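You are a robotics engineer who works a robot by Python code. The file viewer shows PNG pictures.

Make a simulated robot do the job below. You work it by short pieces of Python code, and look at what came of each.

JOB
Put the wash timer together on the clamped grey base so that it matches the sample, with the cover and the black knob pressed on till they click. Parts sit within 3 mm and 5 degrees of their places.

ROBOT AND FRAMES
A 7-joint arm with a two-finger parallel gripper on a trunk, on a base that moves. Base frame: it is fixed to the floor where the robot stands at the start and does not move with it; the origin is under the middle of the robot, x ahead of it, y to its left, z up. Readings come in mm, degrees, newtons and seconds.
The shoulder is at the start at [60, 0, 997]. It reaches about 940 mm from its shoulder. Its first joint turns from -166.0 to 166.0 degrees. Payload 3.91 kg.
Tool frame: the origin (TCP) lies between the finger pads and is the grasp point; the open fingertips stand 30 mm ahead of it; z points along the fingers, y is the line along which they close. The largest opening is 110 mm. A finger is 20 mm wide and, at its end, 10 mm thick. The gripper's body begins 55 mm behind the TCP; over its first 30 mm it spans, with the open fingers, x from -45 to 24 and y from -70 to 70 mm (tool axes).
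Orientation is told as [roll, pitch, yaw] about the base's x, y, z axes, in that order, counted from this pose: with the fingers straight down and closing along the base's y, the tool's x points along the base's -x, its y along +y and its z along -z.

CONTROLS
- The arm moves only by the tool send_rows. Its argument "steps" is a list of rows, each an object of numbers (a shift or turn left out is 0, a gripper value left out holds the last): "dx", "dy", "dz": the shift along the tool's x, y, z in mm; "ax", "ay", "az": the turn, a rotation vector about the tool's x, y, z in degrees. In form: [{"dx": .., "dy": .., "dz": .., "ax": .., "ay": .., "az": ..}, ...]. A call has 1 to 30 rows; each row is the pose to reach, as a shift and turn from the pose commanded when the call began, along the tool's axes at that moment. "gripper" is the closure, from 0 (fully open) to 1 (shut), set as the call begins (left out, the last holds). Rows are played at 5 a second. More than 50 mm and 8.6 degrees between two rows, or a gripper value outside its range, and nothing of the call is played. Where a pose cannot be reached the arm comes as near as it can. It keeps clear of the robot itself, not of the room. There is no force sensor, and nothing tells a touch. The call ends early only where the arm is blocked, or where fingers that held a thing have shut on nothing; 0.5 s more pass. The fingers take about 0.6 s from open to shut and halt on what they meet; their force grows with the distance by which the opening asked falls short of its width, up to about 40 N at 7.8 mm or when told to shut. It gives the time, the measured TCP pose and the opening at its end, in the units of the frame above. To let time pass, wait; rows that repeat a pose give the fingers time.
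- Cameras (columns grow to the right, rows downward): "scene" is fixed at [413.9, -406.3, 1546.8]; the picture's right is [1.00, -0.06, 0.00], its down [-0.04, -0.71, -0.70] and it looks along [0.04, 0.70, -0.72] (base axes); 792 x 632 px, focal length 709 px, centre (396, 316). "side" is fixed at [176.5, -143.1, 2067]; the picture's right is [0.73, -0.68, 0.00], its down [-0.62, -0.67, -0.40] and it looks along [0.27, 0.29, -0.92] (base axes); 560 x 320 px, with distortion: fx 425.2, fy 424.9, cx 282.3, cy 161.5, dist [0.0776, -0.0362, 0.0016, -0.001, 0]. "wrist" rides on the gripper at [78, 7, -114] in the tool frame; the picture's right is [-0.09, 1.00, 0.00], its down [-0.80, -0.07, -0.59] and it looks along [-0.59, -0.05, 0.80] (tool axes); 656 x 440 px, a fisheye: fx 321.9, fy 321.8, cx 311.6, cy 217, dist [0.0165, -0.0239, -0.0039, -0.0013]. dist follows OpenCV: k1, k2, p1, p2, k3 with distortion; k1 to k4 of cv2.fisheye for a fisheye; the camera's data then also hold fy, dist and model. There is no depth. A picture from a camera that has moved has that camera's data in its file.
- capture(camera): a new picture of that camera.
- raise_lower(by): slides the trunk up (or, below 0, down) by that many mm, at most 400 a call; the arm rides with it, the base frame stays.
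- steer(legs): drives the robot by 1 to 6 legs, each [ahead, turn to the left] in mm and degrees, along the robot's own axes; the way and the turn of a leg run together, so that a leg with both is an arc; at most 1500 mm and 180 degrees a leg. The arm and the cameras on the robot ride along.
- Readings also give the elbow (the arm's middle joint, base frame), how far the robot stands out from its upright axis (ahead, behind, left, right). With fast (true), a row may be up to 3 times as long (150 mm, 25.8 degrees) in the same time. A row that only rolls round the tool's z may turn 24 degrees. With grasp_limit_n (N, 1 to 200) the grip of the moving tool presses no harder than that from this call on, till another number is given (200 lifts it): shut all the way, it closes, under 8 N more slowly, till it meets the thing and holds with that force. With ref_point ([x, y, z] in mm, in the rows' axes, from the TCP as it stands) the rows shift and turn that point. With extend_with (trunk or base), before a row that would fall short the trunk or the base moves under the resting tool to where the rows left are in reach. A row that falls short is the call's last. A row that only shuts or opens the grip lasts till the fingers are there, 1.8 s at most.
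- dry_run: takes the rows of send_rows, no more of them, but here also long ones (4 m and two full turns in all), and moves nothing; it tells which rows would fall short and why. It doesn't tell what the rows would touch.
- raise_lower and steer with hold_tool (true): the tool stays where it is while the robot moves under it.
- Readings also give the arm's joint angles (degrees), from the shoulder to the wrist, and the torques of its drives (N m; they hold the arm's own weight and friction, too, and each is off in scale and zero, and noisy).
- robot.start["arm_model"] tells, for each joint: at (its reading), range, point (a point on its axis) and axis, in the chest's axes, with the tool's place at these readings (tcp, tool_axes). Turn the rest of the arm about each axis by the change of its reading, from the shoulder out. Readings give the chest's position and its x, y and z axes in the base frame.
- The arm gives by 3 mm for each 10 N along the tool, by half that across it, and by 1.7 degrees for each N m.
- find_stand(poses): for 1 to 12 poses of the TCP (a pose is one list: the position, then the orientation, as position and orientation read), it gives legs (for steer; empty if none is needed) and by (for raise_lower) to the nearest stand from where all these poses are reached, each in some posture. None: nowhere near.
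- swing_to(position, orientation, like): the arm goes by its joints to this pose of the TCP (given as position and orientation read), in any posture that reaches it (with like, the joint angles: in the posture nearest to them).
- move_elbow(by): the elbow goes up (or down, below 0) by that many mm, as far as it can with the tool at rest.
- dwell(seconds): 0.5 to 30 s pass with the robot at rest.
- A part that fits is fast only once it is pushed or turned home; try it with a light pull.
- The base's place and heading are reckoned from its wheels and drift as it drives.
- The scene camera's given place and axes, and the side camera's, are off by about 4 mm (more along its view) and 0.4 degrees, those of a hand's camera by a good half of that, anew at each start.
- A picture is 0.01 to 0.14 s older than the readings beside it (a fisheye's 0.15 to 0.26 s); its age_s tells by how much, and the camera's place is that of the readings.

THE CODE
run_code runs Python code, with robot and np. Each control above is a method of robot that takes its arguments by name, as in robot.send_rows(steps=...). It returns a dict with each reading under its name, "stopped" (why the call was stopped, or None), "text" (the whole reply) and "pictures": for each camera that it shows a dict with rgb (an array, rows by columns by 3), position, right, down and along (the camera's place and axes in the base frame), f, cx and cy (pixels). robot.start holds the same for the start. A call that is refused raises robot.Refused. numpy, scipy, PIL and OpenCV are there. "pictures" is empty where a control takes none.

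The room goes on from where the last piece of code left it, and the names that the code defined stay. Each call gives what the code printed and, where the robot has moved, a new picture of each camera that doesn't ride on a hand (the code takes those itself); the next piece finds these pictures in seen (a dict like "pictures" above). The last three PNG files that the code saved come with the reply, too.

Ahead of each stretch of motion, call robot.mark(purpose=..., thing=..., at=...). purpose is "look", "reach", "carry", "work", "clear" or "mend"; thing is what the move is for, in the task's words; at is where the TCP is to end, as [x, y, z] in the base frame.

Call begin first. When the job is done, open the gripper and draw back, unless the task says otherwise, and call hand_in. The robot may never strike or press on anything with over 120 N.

Request:
begin()

```text
The code runs in /workdir/runs/start0.
t: 0.0
position: [248.1, 368.9, 1129.6]
orientation: [0.0, 0.0, 0.1]
opening: 110.0
joint angles: [-53.1, 4.2, 10.6, 98.1, -0.8, 77.8, 63.8]
joint torques: [0.38, -11.95, 0.21, -7.21, 0.07, 0.09, 0.09]
elbow: [94.1, 56.0, 1371.1]
trunk travel left (down, up): [-442.0, 168.0]
robot x, y, heading: [1.1, 1.5, -0.3]
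stands out: [300.0, 250.0, 440.0, 258.0]
chest position: [-0.1, 0.3, 996.1]
chest axes: [[1.0, 0.0, 0.0], [0.0, 1.0, -0.0002], [0.0, 0.0002, 1.0]]
at 0 s; pictures: scene, side
```

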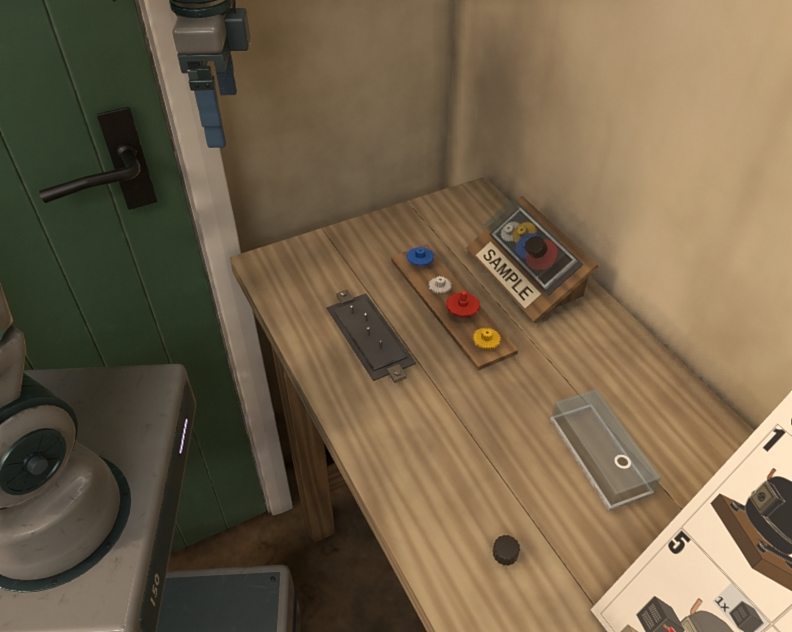

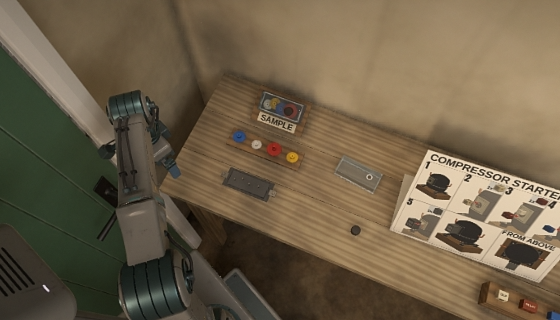

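```python
from PIL import Image
import cv2, json
print({k:(v if k not in('pictures',) else list(v.keys())) for k,v in robot.start.items()})
P=robot.start['pictures']
for k,v in P.items(): print(k,{a:b for a,b in v.items() if a!='rgb'})
def crop(p,x0,y0,x1,y1,s,name):
    im=Image.fromarray(p['rgb'] if isinstance(p,dict) else p).crop((x0,y0,x1,y1)); im=im.resize((int(im.width*s),int(im.height*s)),Image.BICUBIC); im.save(name)
crop(P['scene'],310,180,620,400,4,'a.png')
crop(P['scene'],460,190,610,330,7,'b.png')
w=robot.capture(camera='wrist')
print(w.keys())
w=w['pictures']['wrist']
print({a:b for a,b in w.items() if a!='rgb'})
Image.fromarray(w['rgb']).save('c.png')
```

```text
{'stopped': None, 'text': 't: 0.0\nposition: [248.1, 368.9, 1129.6]\norientation: [0.0, 0.0, 0.1]\nopening: 110.0\njoint angles: [-53.1, 4.2, 10.6, 98.1, -0.8, 77.8, 63.8]\njoint torques: [0.38, -11.95, 0.21, -7.21, 0.07, 0.09, 0.09]\nelbow: [94.1, 56.0, 1371.1]\ntrunk travel left (down, up): [-442.0, 168.0]\nrobot x, y, heading: [1.1, 1.5, -0.3]\nstands out: [300.0, 250.0, 440.0, 258.0]\nchest position: [-0.1, 0.3, 996.1]\nchest axes: [[1.0, 0.0, 0.0], [0.0, 1.0, -0.0002], [0.0, 0.0002, 1.0]]', 't': 0.0, 'position': [248.1, 368.9, 1129.6], 'orientation': [0.0, 0.0, 0.1], 'opening': 110.0, 'joint angles': [-53.1, 4.2, 10.6, 98.1, -0.8, 77.8, 63.8], 'joint torques': [0.38, -11.95, 0.21, -7.21, 0.07, 0.09, 0.09], 'elbow': [94.1, 56.0, 1371.1], 'trunk travel left (down, up)': [-442.0, 168.0], 'robot x, y, heading': [1.1, 1.5, -0.3], 'stands out': [300.0, 250.0, 440.0, 258.0], 'chest position': [-0.1, 0.3, 996.1], 'chest axes': [[1.0, 0.0, 0.0], [0.0, 1.0, -0.0002], [0.0, 0.0002, 1.0]], 'pictures': ['scene', 'wrist', 'side'], 'arm_model': {'at': [-53.06, 4.18, 10.64, 98.1, -0.79, 77.79, 63.83], 'range':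 [[-164.0, 164.0], [-84.0, 118.0], [-147.0, 147.0], [2.0, 147.0], [-164.0, 164.0], [-115.0, 115.0], [-172.0, 172.0]], 'point': [[60.0, -0.1, -159.9], [60.0, -0.2, 0.1], [65.0, 6.4, 113.8], [93.3, 55.7, 376.4], [145.6, 160.9, 389.6], [248.1, 369.7, 339.3], [248.1, 369.7, 269.3]], 'axis': [[0.0, 0.0002, -1.0], [-0.7993, 0.601, 0.0001], [0.0438, 0.0581, 0.9974], [-0.8962, 0.4435, 0.0135], [0.4309, 0.8773, -0.2114], [-0.8976, 0.4409, 0.0001], [0.0, 0.0001, -1.0]], 'slides': [False, False, False, False, False, False, False], 'tcp': [248.1, 369.7, 134.3], 'tool_axes': [[-1.0, -0.0001, 0.0], [-0.0001, 1.0, 0.0001], [0.0, 0.0001, -1.0]]}}
scene {'position': array([ 413.9, -406.3, 1546.8]), 'right': array([ 0.9984, -0.0565,  0.    ]), 'down': array([-0.0405, -0.7145, -0.6985]), 'along': array([ 0.0395,  0.6974, -0.7156]), 'f': 709.0, 'cx': 396.0, 'cy': 316.0, 'age_s': 0.034}
wrist {'position': array([ 169.8,  377.2, 1244.7]), 'right': array([8.710e-02, 9.962e-01, 8.000e-04]), 'down': array([ 0.8006, -0.0705,  0.5951]), 'along': array([ 0.5929, -0.0512, -0.8037]), 'f': 321.9, 'cx': 311.6, 'cy': 217.0, 'fy': 321.8, 'dist': array([ 0.0165, -0.0239, -0.0039, -0.0013]), 'model': 'fisheye', 'age_s': 0.16}
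side {'position': array([ 176.5, -143.1, 2067. ]), 'right': array([ 0.7349, -0.6781,  0.    ]), 'down': array([-0.6217, -0.6738, -0.3993]), 'along': array([ 0.2707,  0.2934, -0.9168]), 'f': 425.2, 'cx': 282.3, 'cy': 161.5, 'fy': 424.9, 'dist': array([ 0.0776, -0.0362,  0.0016, -0.001 ,  0.    ]), 'model': 'radial', 'age_s': 0.019}
dict_keys(['stopped', 'text', 'taken', 'pictures'])
{'position': array([ 169.8,  377.2, 1244.7]), 'right': array([8.710e-02, 9.962e-01, 8.000e-04]), 'down': array([ 0.8006, -0.0705,  0.5951]), 'along': array([ 0.5929, -0.0512, -0.8037]), 'f': 321.9, 'cx': 311.6, 'cy': 217.0, 'fy': 321.8, 'dist': array([ 0.0165, -0.0239, -0.0039, -0.0013]), 'model': 'fisheye', 'age_s': 0.16}
at 0 s; pictures: a.png, b.png, c.png
```

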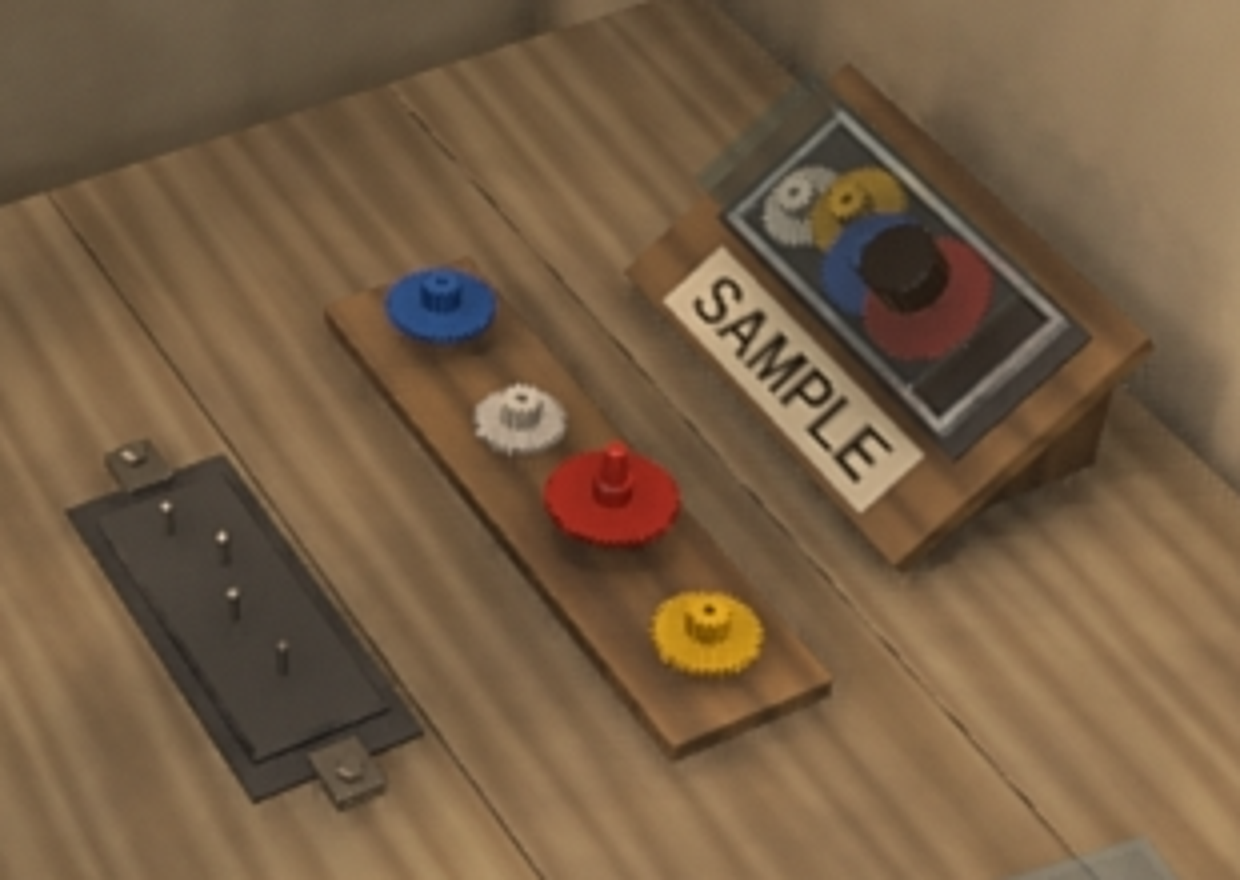

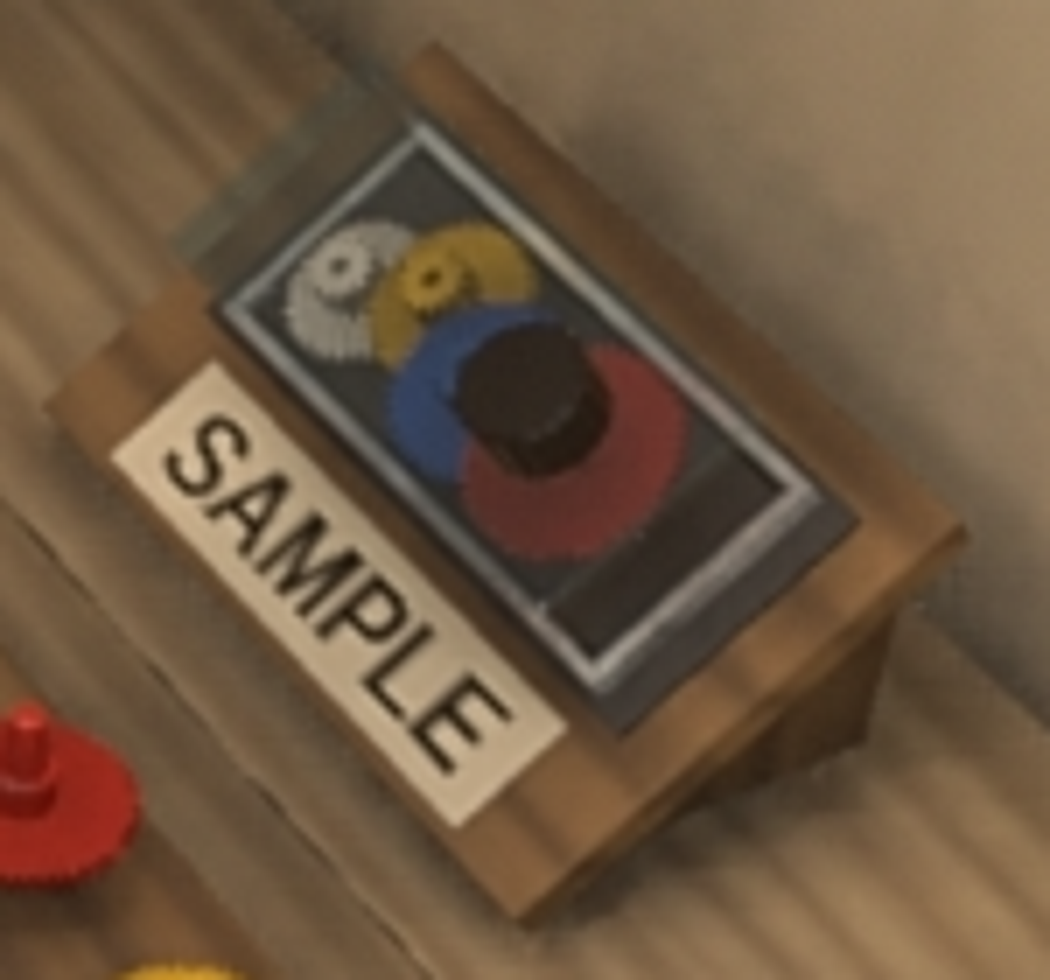

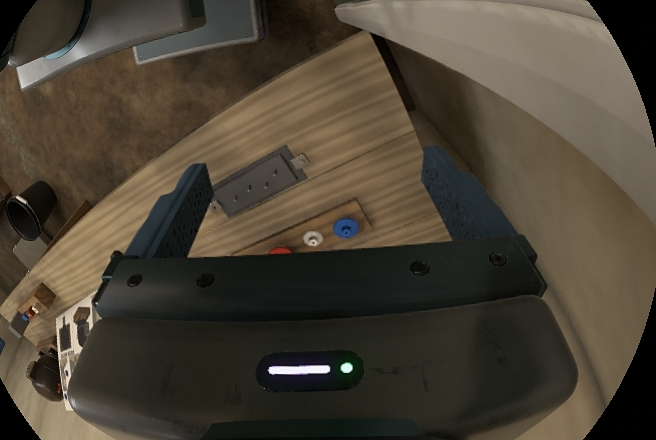

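```python
from scipy.spatial.transform import Rotation as Rot
from scipy.optimize import least_squares
np.set_printoptions(precision=2,suppress=True)
def Rc(p): return np.array([p['right'],p['down'],p['along']])
def proj(p,X):
    X=np.atleast_2d(np.array(X,float)); c=(X-p['position'])@Rc(p).T
    f=p['f']; fy=p.get('fy',f); m=p.get('model')
    if m=='fisheye':
        r=np.hypot(c[:,0],c[:,1]); th=np.arctan2(r,c[:,2]); k=p['dist']
        td=th*(1+k[0]*th**2+k[1]*th**4+k[2]*th**6+k[3]*th**8)
        x=c[:,0]/np.maximum(r,1e-9)*td; y=c[:,1]/np.maximum(r,1e-9)*td
    else:
        x=c[:,0]/c[:,2]; y=c[:,1]/c[:,2]
        if m=='radial':
            k1,k2,p1,p2,k3=p['dist']; r2=x*x+y*y; g=1+k1*r2+k2*r2**2+k3*r2**3
            x,y=x*g+2*p1*x*y+p2*(r2+2*x*x), y*g+p1*(r2+2*y*y)+2*p2*x*y
    return np.c_[x*f+p['cx'],y*fy+p['cy']]
def ray(p,uv):
    f=p['f']; fy=p.get('fy',f); m=p.get('model')
    x=(uv[0]-p['cx'])/f; y=(uv[1]-p['cy'])/fy
    if m=='fisheye':
        td=np.hypot(x,y); th=td; k=p['dist']
        for i in range(30): th=td/(1+k[0]*th**2+k[1]*th**4+k[2]*th**6+k[3]*th**8)
        d=np.array([x/max(td,1e-9)*np.sin(th),y/max(td,1e-9)*np.sin(th),np.cos(th)])
    elif m=='radial':
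        q=cv2.undistortPoints(np.array([[[x,y]]]),np.eye(3),np.array(p['dist']))[0,0]; d=np.array([q[0],q[1],1])
    else: d=np.array([x,y,1.])
    d=d@Rc(p); return d/np.linalg.norm(d)
def onz(p,uv,z):
    d=ray(p,uv); return p['position']+d*(z-p['position'][2])/d[2]
def tri(obs):
    A=np.zeros((3,3));b=np.zeros(3)
    for p,uv in obs:
        d=ray(p,uv);M=np.eye(3)-np.outer(d,d);A+=M;b+=M@p['position']
    X=np.linalg.solve(A,b); return X,[ (proj(p,X)[0]-uv).round(1) for p,uv in obs]
def cap(cam,n=6):
    ps=[robot.capture(camera=cam)['pictures'][cam] for i in range(n)]
    p=dict(ps[-1]); a=np.array([q['rgb'] for q in ps],float); p['f32']=a.mean(0); p['rgb']=np.clip(a.mean(0)+.5,0,255).astype(np.uint8); p['std']=a.std(0).mean(); return p
from PIL import ImageDraw
def zoom(p,x0,y0,x1,y1,s,name,pts=None,grid=10,gain=1.0,gamma=1.0,lines=None):
    a=p['f32'] if 'f32' in p else p['rgb'].astype(float)
    a=np.clip(255*(np.clip(a*gain,0,255)/255)**gamma,0,255).astype(np.uint8)
    im=Image.fromarray(a).crop((x0,y0,x1,y1)).resize((int((x1-x0)*s),int((y1-y0)*s)),Image.BICUBIC)
    d=ImageDraw.Draw(im)
    if grid:
        for x in range(-(-x0//grid)*grid,x1,grid):
            X=(x-x0+.5)*s; d.line([(X,0),(X,8)],fill=(255,255,0)); d.text((X+2,8),str(x),fill=(255,255,0))
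        for y in range(-(-y0//grid)*grid,y1,grid):
            Y=(y-y0+.5)*s; d.line([(0,Y),(8,Y)],fill=(255,255,0)); d.text((10,Y-5),str(y),fill=(255,255,0))
    if pts is not None:
        for u,v in pts:
            X=(u-x0+.5)*s;Y=(v-y0+.5)*s; d.ellipse([X-1.5,Y-1.5,X+1.5,Y+1.5],fill=(0,255,0))
    if lines is not None:
        for L in lines:
            d.line([((u-x0+.5)*s,(v-y0+.5)*s) for u,v in L],fill=(0,255,255))
    im.save(name)
S0=cap('scene',8);D0=cap('side',8);W0=cap('wrist',8)
print(S0['std'],D0['std'],W0['std'])
zoom(D0,210,80,400,245,6,'a.png')
zoom(W0,195,130,385,260,6,'b.png')
zoom(S0,480,380,680,580,5,'c.png')
```

```text
0.7012520374840135 0.6910630179330275 2.7108447783242804
at 0 s; pictures: a.png, b.png, c.png
```

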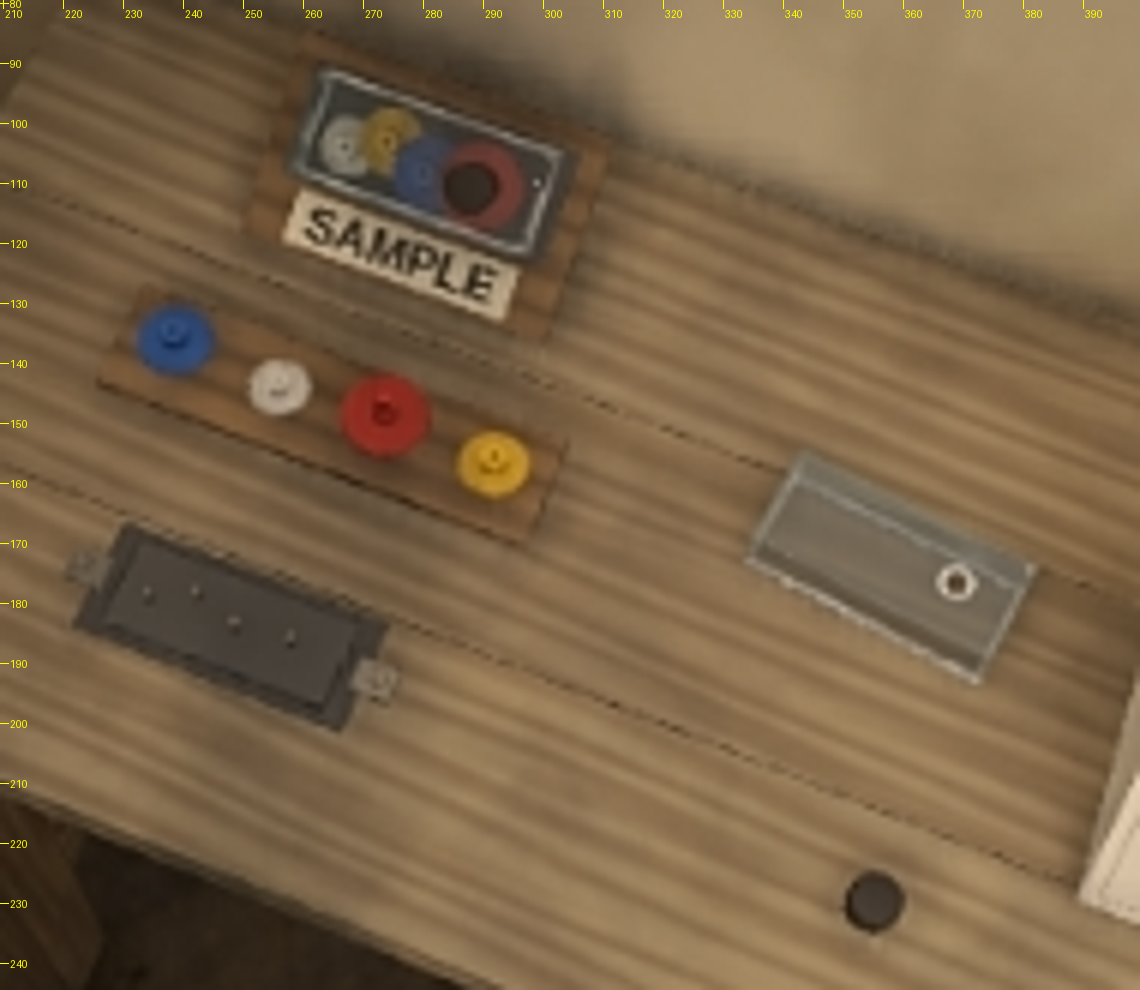

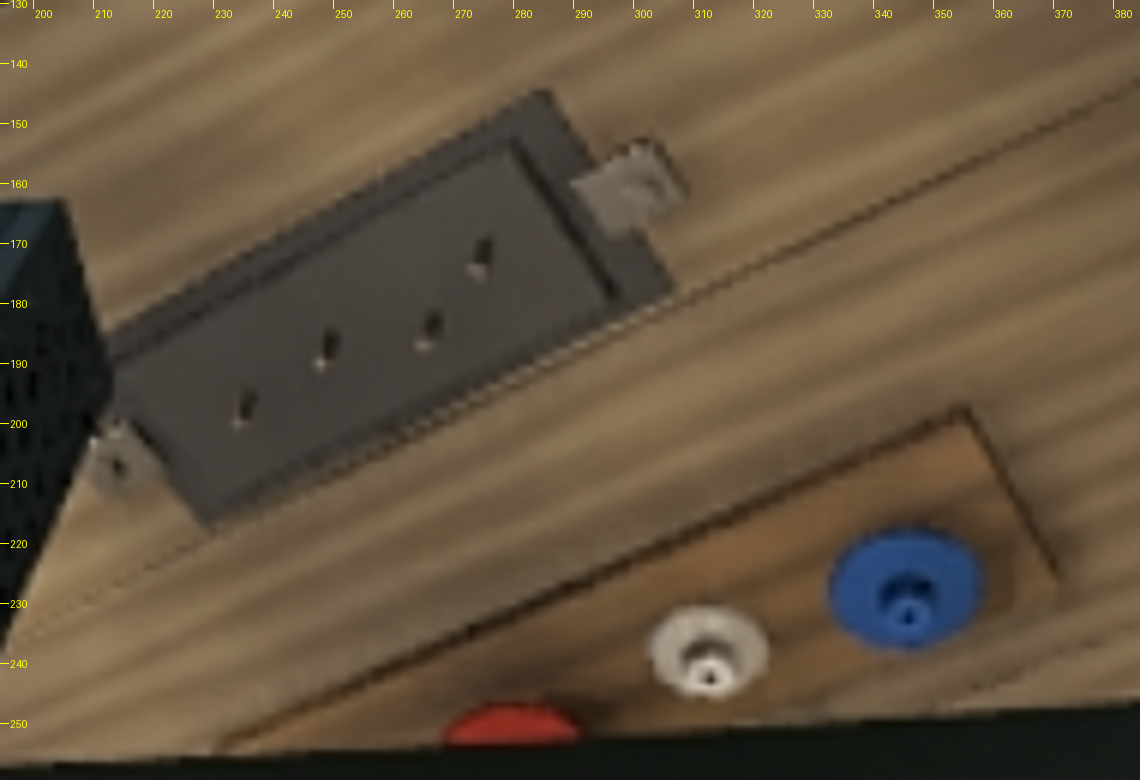

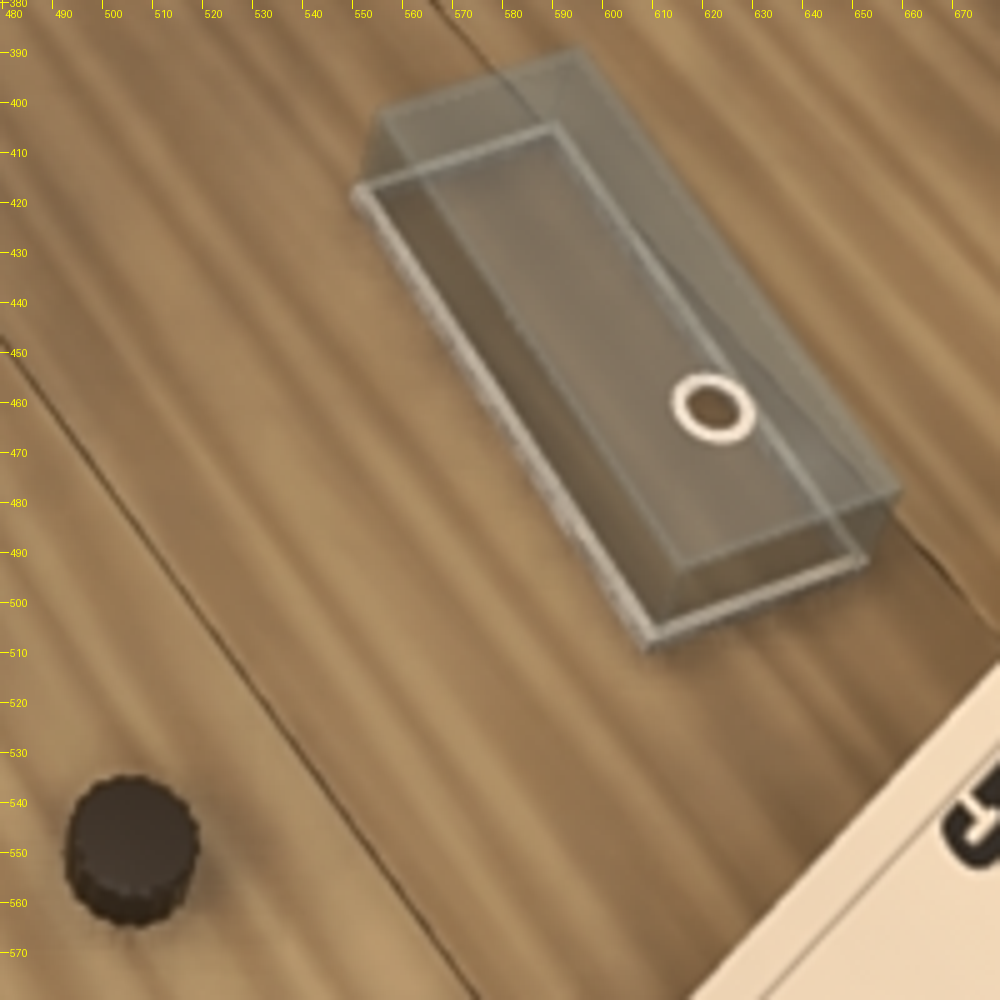

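```python
zoom(S0,320,282,425,388,10,'a.png',gamma=0.8)
zoom(S0,400,238,485,325,12,'b.png',gamma=0.8)
zoom(S0,440,285,525,375,12,'c.png',gamma=0.8)
```

```text
at 0 s; pictures: a.png, b.png, c.png
```

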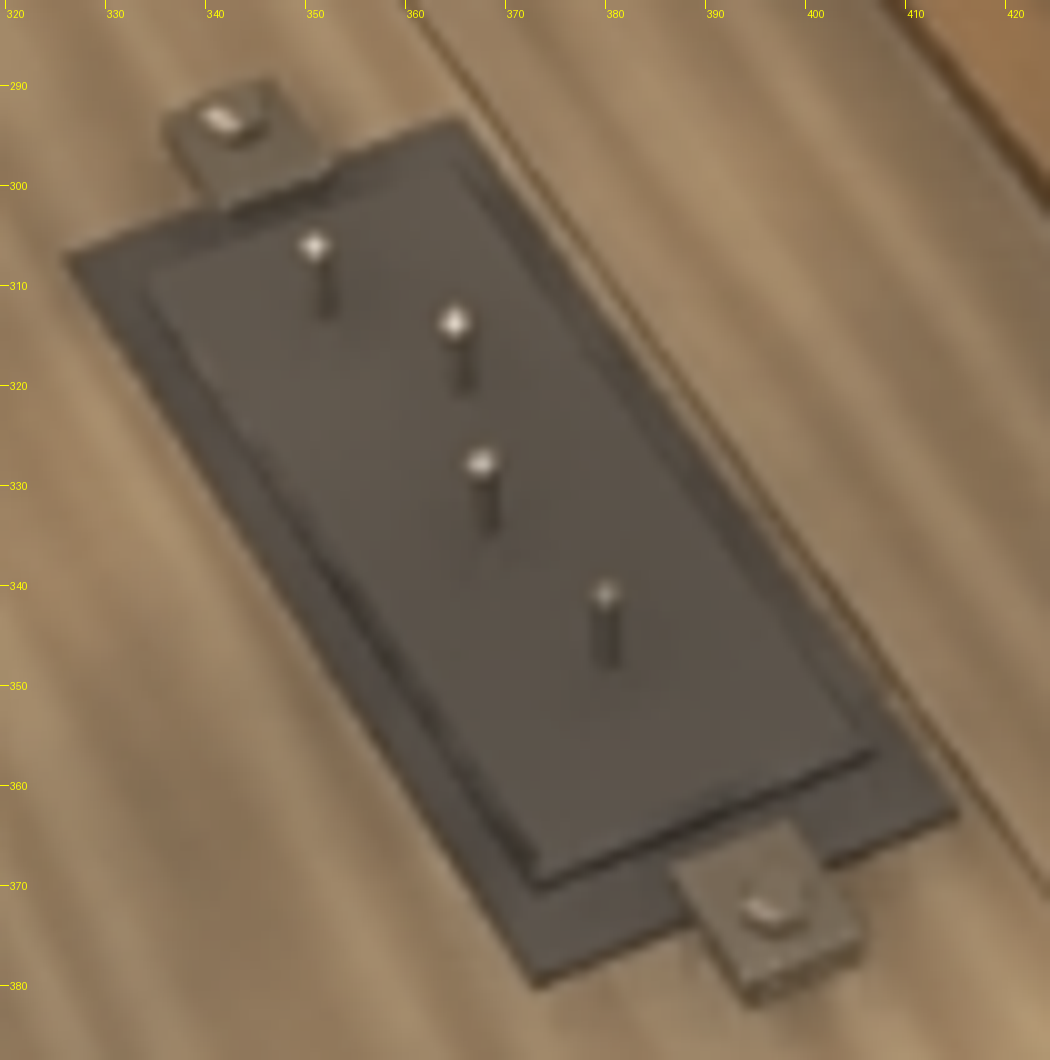

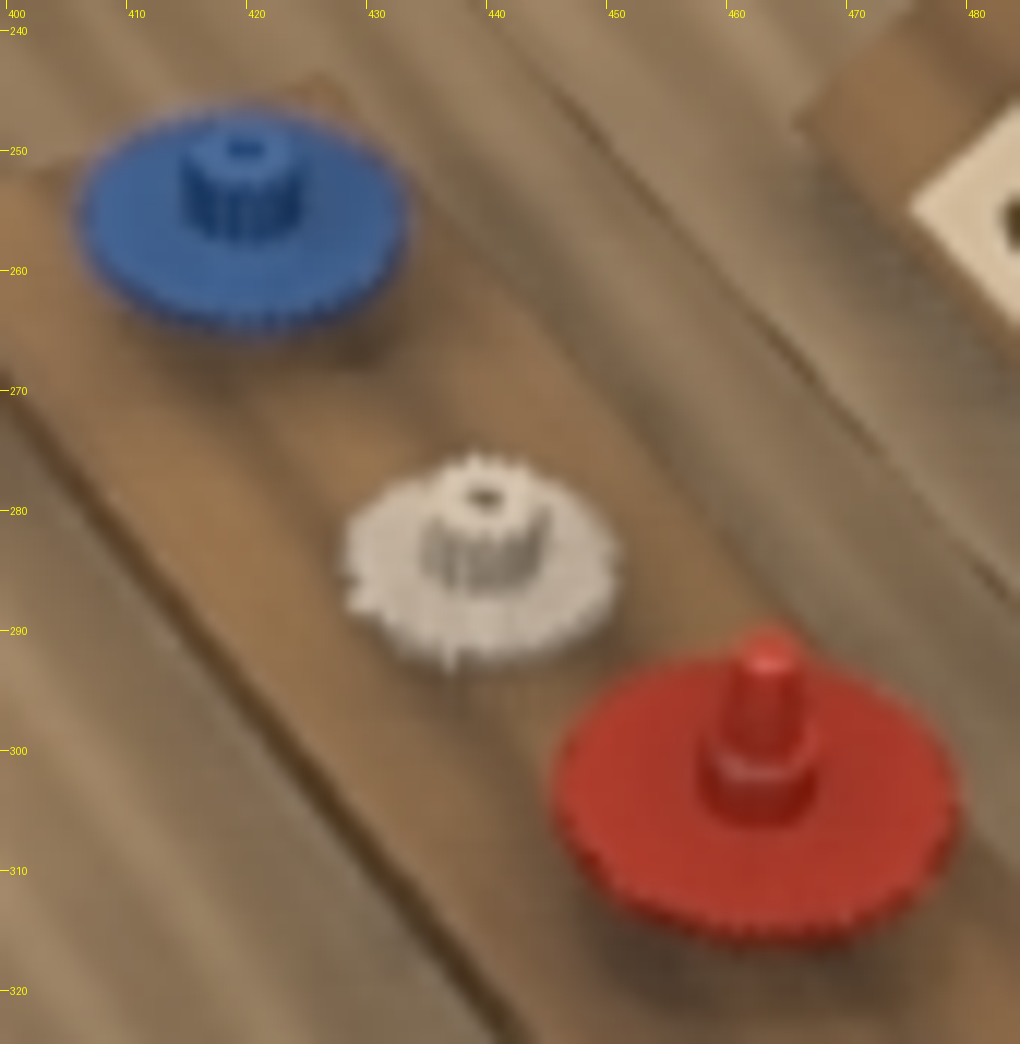

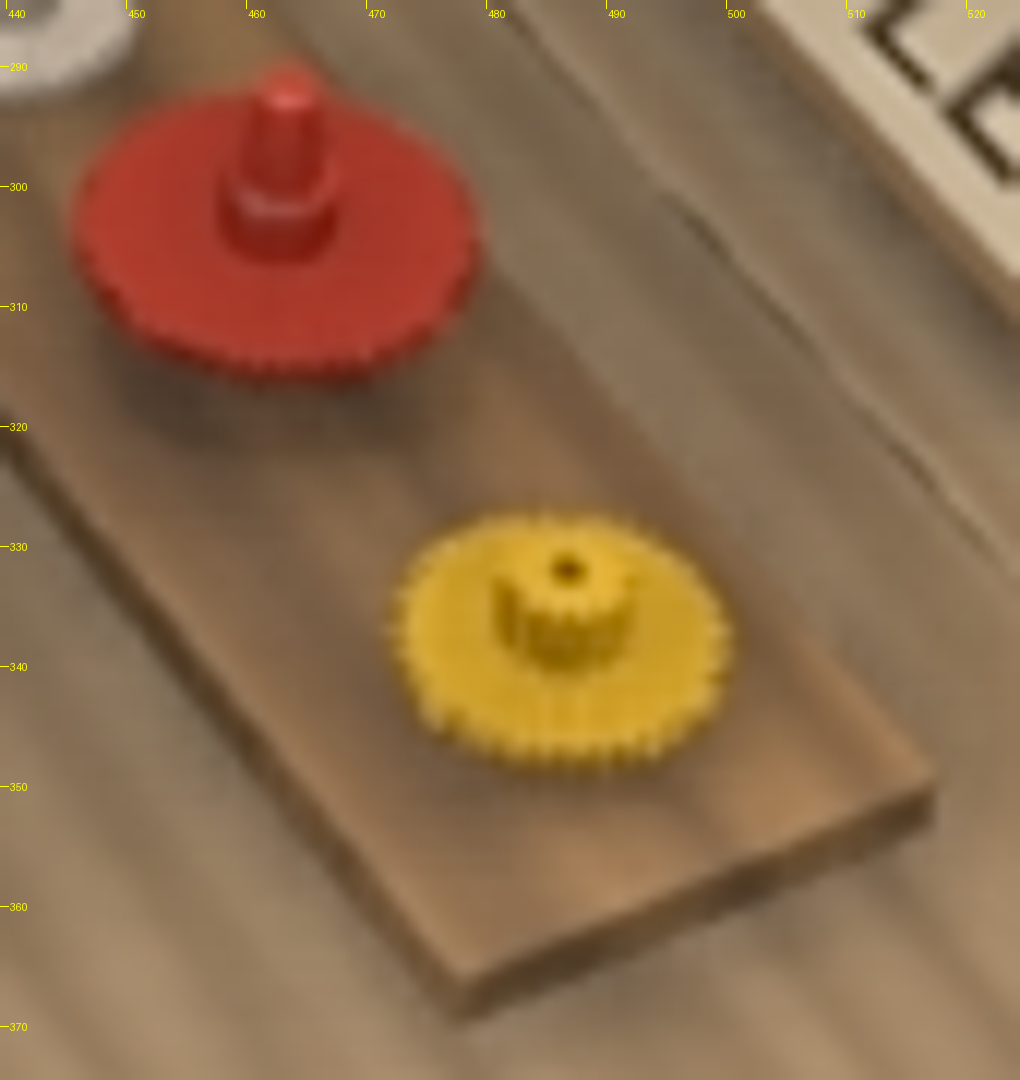

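```python
def zp(x0,y0,s): return lambda X,Y:(x0+X/s-.5,y0+Y/s-.5)
sa=zp(320,282,10);sb=zp(400,238,12);sc=zp(440,285,12);sd=zp(480,380,5);da=zp(210,80,6);wa=zp(195,130,6)
OBS={
'p1':[(S0,sa(314,244)),(D0,da(147,594)),(W0,wa(477,270))],
'p2':[(S0,sa(454,320)),(D0,da(196,591)),(W0,wa(426,344))],
'p3':[(S0,sa(481,461)),(D0,da(233,623)),(W0,wa(322,362))],
'p4':[(S0,sa(605,592)),(D0,da(290,636)),(W0,wa(239,422))],
'bNW':[(S0,sa(62,257)),(D0,da(73,625)),(W0,wa(545,89))],
'bNE':[(S0,sa(457,116)),(D0,da(128,522)),(W0,wa(677,287))],
'bSE':[(S0,sa(961,812)),(D0,da(389,625)),(W0,wa(210,530))],
'bSW':[(S0,sa(536,985)),(D0,da(341,732))],
'blue':[(S0,sb(245,149)),(D0,da(174,332)),(W0,wa(908,615))],
'white':[(S0,sb(484,497)),(D0,da(279,381)),(W0,wa(710,678))],
'red':[(S0,sb(770,648)),(D0,da(385,404))],
'yellow':[(S0,sc(568,569)),(D0,da(494,457))],
'ring':[(S0,sd(713,408)),(D0,da(956,581))],
'knob':[(S0,sd(133,835)),(D0,da(875,899))],
'c1':[(S0,sd(352,190)),(D0,da(745,559))],
'c2':[(S0,sd(650,645)),(D0,da(977,685))],
}
for k,o in OBS.items():
    X,r=tri(o); print(k,X,r)
    if len(o)==3: print('    sw',tri([o[0],o[2]]),' sd',tri(o[:2])[0])
```

```text
p1 [389.43 306.   840.63] [array([-0.7, -0.3]), array([0.3, 0.7]), array([1.4, 1.1])]
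    sw (array([389.25, 304.71, 840.19]), [array([-0.8,  0.6]), array([0.5, 0.9])])  sd [390.61 309.82 836.42]
p2 [408.91 290.23 840.33] [array([-0.6, -0.4]), array([0.3, 0.8]), array([1.3, 1. ])]
    sw (array([408.68, 288.9 , 839.89]), [array([-0.7,  0.5]), array([0.4, 0.8])])  sd [410.18 294.04 836.01]
p3 [411.6  263.5  840.19] [array([-0.9, -0.6]), array([0.5, 0.9]), array([1.5, 1. ])]
    sw (array([411.56, 261.81, 839.59]), [array([-0.8,  0.6]), array([0.5, 0.9])])  sd [413.12 268.41 834.01]
p4 [427.75 238.28 840.09] [array([-0.8, -0.6]), array([0.3, 1. ]), array([1.6, 1.2])]
    sw (array([427.4 , 236.54, 839.49]), [array([-1. ,  0.7]), array([0.5, 0.9])])  sd [429.56 242.94 834.25]
bNW [352.83 325.86 820.71] [array([-0.3, -0.5]), array([0.2, 1. ]), array([1.4, 1.2])]
    sw (array([352.22, 324.48, 820.21]), [array([-0.7,  0.4]), array([0.4, 0.8])])  sd [353.93 329.65 816.59]
bNE [410.88 351.95 819.93] [array([-0.2, -0. ]), array([-0. ,  0.9]), array([1.3, 1.4])]
    sw (array([409.97, 350.8 , 819.74]), [array([-0.8,  0.6]), array([0.5, 0.9])])  sd [412.15 354.56 817.96]
bSE [474.5  214.36 819.79] [array([-0.7, -0.8]), array([0.5, 0.8]), array([1.2, 0.7])]
    sw (array([474.52, 212.63, 819.23]), [array([-0.6,  0.5]), array([0.3, 0.6])])  sd [476.41 219.22 812.75]
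bSW [418.19 192.14 813.3 ] [array([ 0.7, -0.4]), array([-0.2,  0.3])]
blue [494.68 405.78 853.49] [array([-0.8,  0.1]), array([0.5, 0.7]), array([1.5, 1. ])]
    sw (array([494.62, 404.22, 853.27]), [array([-0.7,  0.9]), array([0.5, 1. ])])  sd [496.22 410.42 849.6 ]
white [519.67 350.78 843.73] [array([-0.8,  0. ]), array([0.4, 0.5]), array([1.1, 0.7])]
    sw (array([519.85, 349.65, 843.46]), [array([-0.6,  0.7]), array([0.4, 0.7])])  sd [521.06 354.39 840.24]
red [545.96 295.79 868.69] [array([-1. ,  0.4]), array([ 0.3, -0.4])]
yellow [574.19 243.34 841.99] [array([-0.1,  0. ]), array([ 0., -0.])]
ring [700.61  31.07 842.45] [array([-0.1, -0. ]), array([0., 0.])]
knob [554.64 -53.77 819.17] [array([ 0.6, -0.3]), array([-0.1,  0.3])]
c1 [640.26 119.23 811.75] [array([ 0.5, -0.2]), array([-0.1,  0.2])]
c2 [680.56 -10.88 810.31] [array([-0.9,  0.2]), array([ 0.2, -0.2])]
at 0 s; pictures: none, as the robot has not moved
```

```python
u=np.array([np.cos(np.radians(114.8)),np.sin(np.radians(114.8)),0]); v=np.array([np.cos(np.radians(24.8)),np.sin(np.radians(24.8)),0])
for n,uv in [('NW',(231,258)),('NE',(485,178))]:
    X=onz(S0,uv,815); print(n,X,X@u,X@v)
for k in ['blue','white','red','yellow','p1','p2','p3','p4','ring','knob']:
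    X=tri(OBS[k])[0]; print(k,X@u,X@v)
zoom(S0,140,0,290,160,6,'a.png',gamma=0.8)
zoom(D0,90,50,260,260,5,'b.png',gamma=0.7)
zoom(S0,480,195,590,300,10,'c.png',gamma=0.7)
```

```text
NW [203.25 448.35 815.  ] 321.74930292490035 372.5699465620944
NE [631.95 640.79 815.  ] 316.6226500099497 842.4483173195973
blue 160.8613101237151 619.2674807580581
white 100.45748664717622 618.8790679770141
red 39.51184087415614 619.6776202587504
yellow -19.94863737104481 623.3090101391657
p1 114.43657899762151 481.86747607113375
p2 91.94264543340654 492.9391154242607
p3 66.55128531645053 484.16395633319235
p4 36.885700278211964 488.25216890404545
ring -265.66834511239233 649.031344000328
knob -281.45393605169346 480.9388391155331
at 0 s; pictures: a.png, b.png, c.png
```

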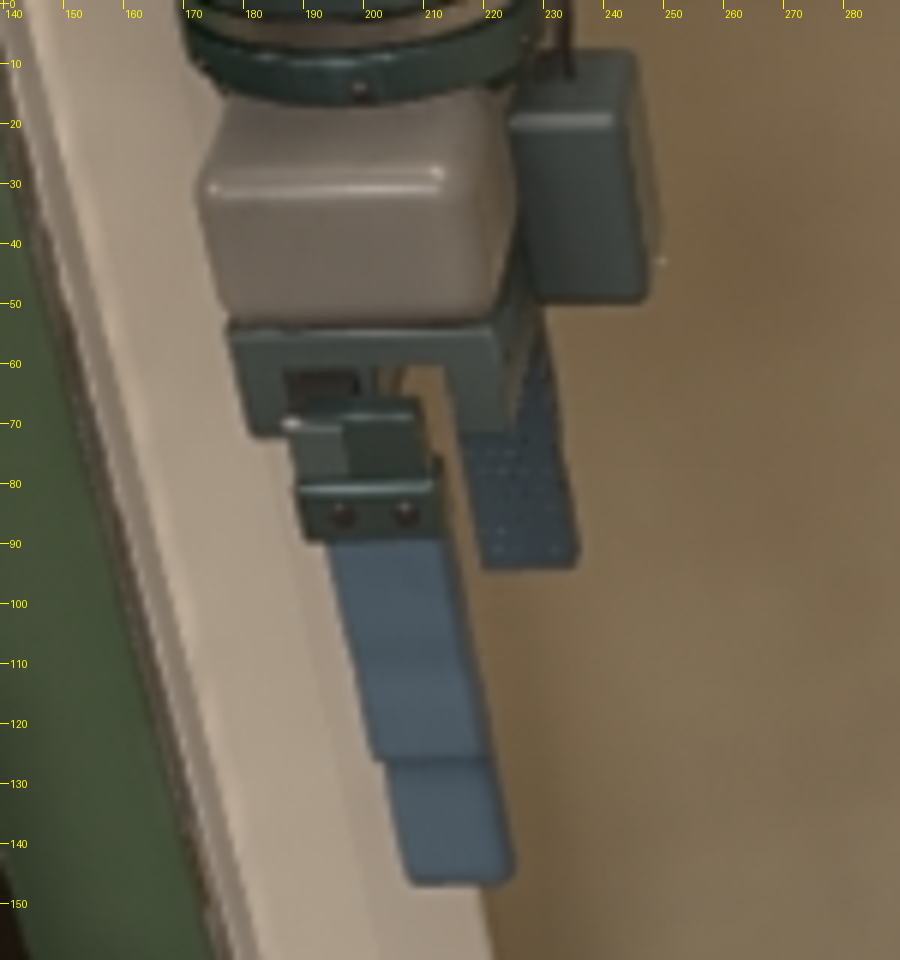

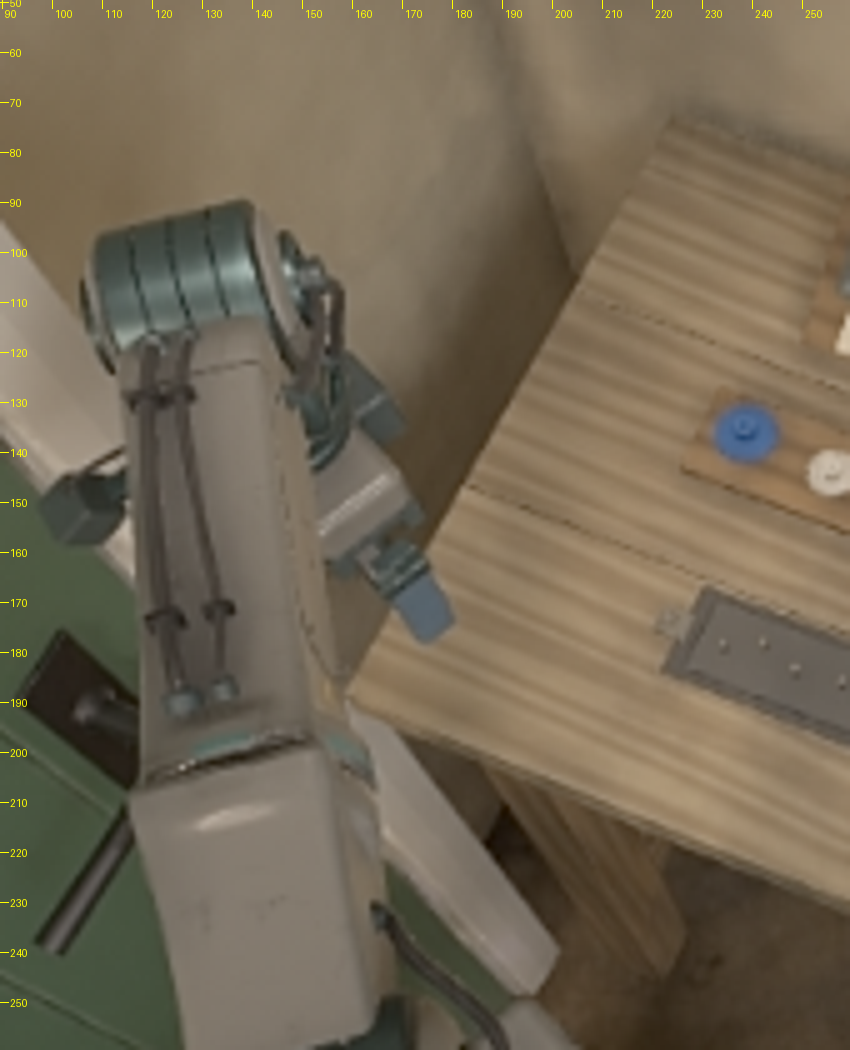

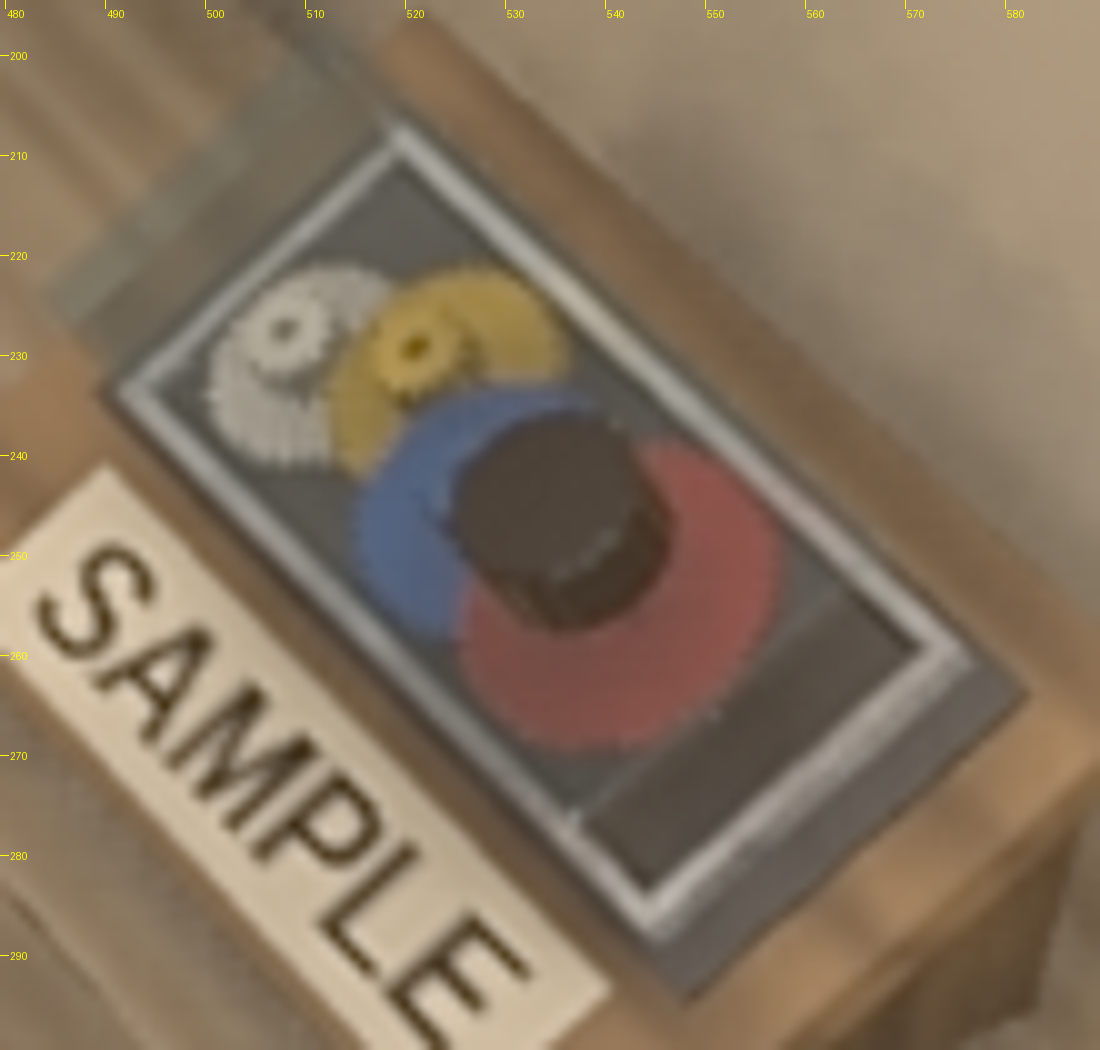

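```python
R0=np.diag([-1.,1,-1])
def Rof(rpy): return Rot.from_euler('xyz',rpy,degrees=True).as_matrix()@R0
def rpy_of(R): return Rot.from_matrix(R@R0).as_euler('xyz',degrees=True)
CMD={'p':np.array([248.0,369.8,1130.3]),'R':Rof([0,0,0])}
LOG=[]
def mkrows(pts,R=None,speed=160,blend=25,nmin=2,rot=(0,1),n=None):
    pts=[CMD['p']]+[np.array(q,float) for q in pts]
    path=[pts[0]]
    for i in range(1,len(pts)-1):
        a,b,c=pts[i-1],pts[i],pts[i+1]; la=np.linalg.norm(b-a); lc=np.linalg.norm(c-b)
        A=b+(a-b)/la*min(blend,la*.5); C=b+(c-b)/lc*min(blend,lc*.5)
        for t in np.linspace(0,1,20): path.append((1-t)**2*A+2*t*(1-t)*b+t*t*C)
    path.append(pts[-1]); path=np.array(path)
    s=np.r_[0,np.cumsum(np.linalg.norm(np.diff(path,axis=0),axis=1)+1e-9)]; L=s[-1]
    R=CMD['R'] if R is None else R
    rv=Rot.from_matrix(CMD['R'].T@R).as_rotvec(degrees=True)
    if n is None: n=int(min(30,max(nmin,np.ceil(L/speed*5*1.3),np.ceil(np.linalg.norm(rv)/(rot[1]-rot[0])/8.0*1.45))))
    rows=[]
    for k in range(1,n+1):
        t=k/n; e=0.3*t+0.7*(.5-.5*np.cos(np.pi*t))
        q=np.array([np.interp(e*L,s,path[:,j]) for j in range(3)])
        d=CMD['R'].T@(q-CMD['p']); a=rv*np.clip((e-rot[0])/(rot[1]-rot[0]),0,1)
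        rows.append(dict(zip(['dx','dy','dz','ax','ay','az'],map(float,np.r_[d,a]))))
    return rows,pts[-1],R
def show(r):
    print('t',r['t'],'cmd',CMD['p'],rpy_of(CMD['R']),'\n read',r['position'],r['orientation'],'open',r['opening'],'stopped',r['stopped'],'\n q',r['joint angles'],'tq',r['joint torques'],'chest',r['chest position'])
def go(pts,R=None,opening=None,limit=None,**kw):
    rows,p,R=mkrows(pts,R,**kw); a={}
    if opening is not None: a['gripper']=float(np.clip(1-opening/110,0,1))
    if limit is not None: a['grasp_limit_n']=limit
    r=robot.send_rows(steps=rows,**a); CMD['p']=p; CMD['R']=R; LOG.append((p.copy(),R.copy(),{k:x for k,x in r.items() if k!='pictures'})); show(r)
    if r['stopped']: print(r['text'])
    return r
YAW=-65.2
rows,_,_=mkrows([[470,335,1040],[520,350,945]],Rof([0,0,YAW]),blend=80,rot=(0.1,0.95))
print(len(rows),robot.dry_run(steps=rows)['text'])
```

```text
14 every row is in reach
at 0 s; pictures: scene, side
```

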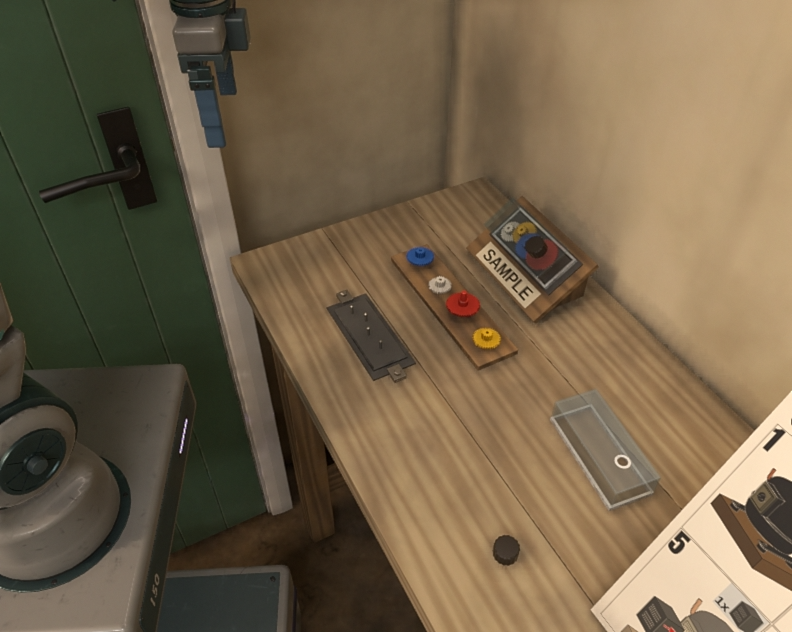

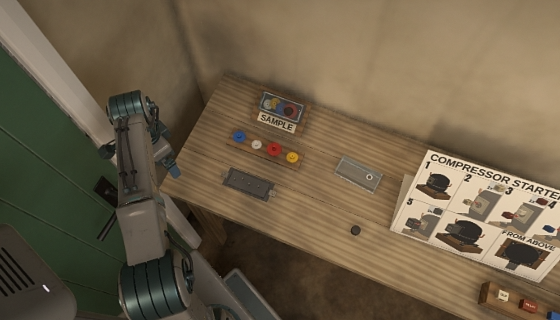

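```python
robot.mark(purpose='reach',thing='white gear',at=[520,350,866])
r=go([[490,340,1030],[520,350,935]],Rof([0,0,YAW]),opening=34,blend=80,rot=(0.1,0.95))
W1=cap('wrist',10);S1=cap('scene',3);D1=cap('side',3)
print({a:b for a,b in W1.items() if a not in('rgb','f32')})
zoom(W1,0,0,656,300,2.2,'a.png',grid=50,gamma=0.8)
```

```text
t 3.4 cmd [520. 350. 935.] [  0.    0.  -65.2] 
 read [519.9, 353.0, 935.0] [-0.3, 0.0, -65.3] open 34.2 stopped None 
 q [-41.6, 36.7, -6.4, 83.0, 4.5, 60.8, 99.4] tq [0.38, -21.63, -0.54, -6.62, 0.07, 0.02, 0.04] chest [-0.1, 0.4, 996.1]
{'position': array([ 492.4,  425.9, 1048.5]), 'right': array([ 0.94,  0.34, -0.  ]), 'down': array([ 0.27, -0.76,  0.59]), 'along': array([ 0.2 , -0.56, -0.81]), 'f': 321.9, 'cx': 311.6, 'cy': 217.0, 'fy': 321.8, 'dist': array([ 0.02, -0.02, -0.  , -0.  ]), 'model': 'fisheye', 'age_s': 0.152, 'std': np.float64(3.294187333858471)}
at 3 s; pictures: scene, side, a.png
```

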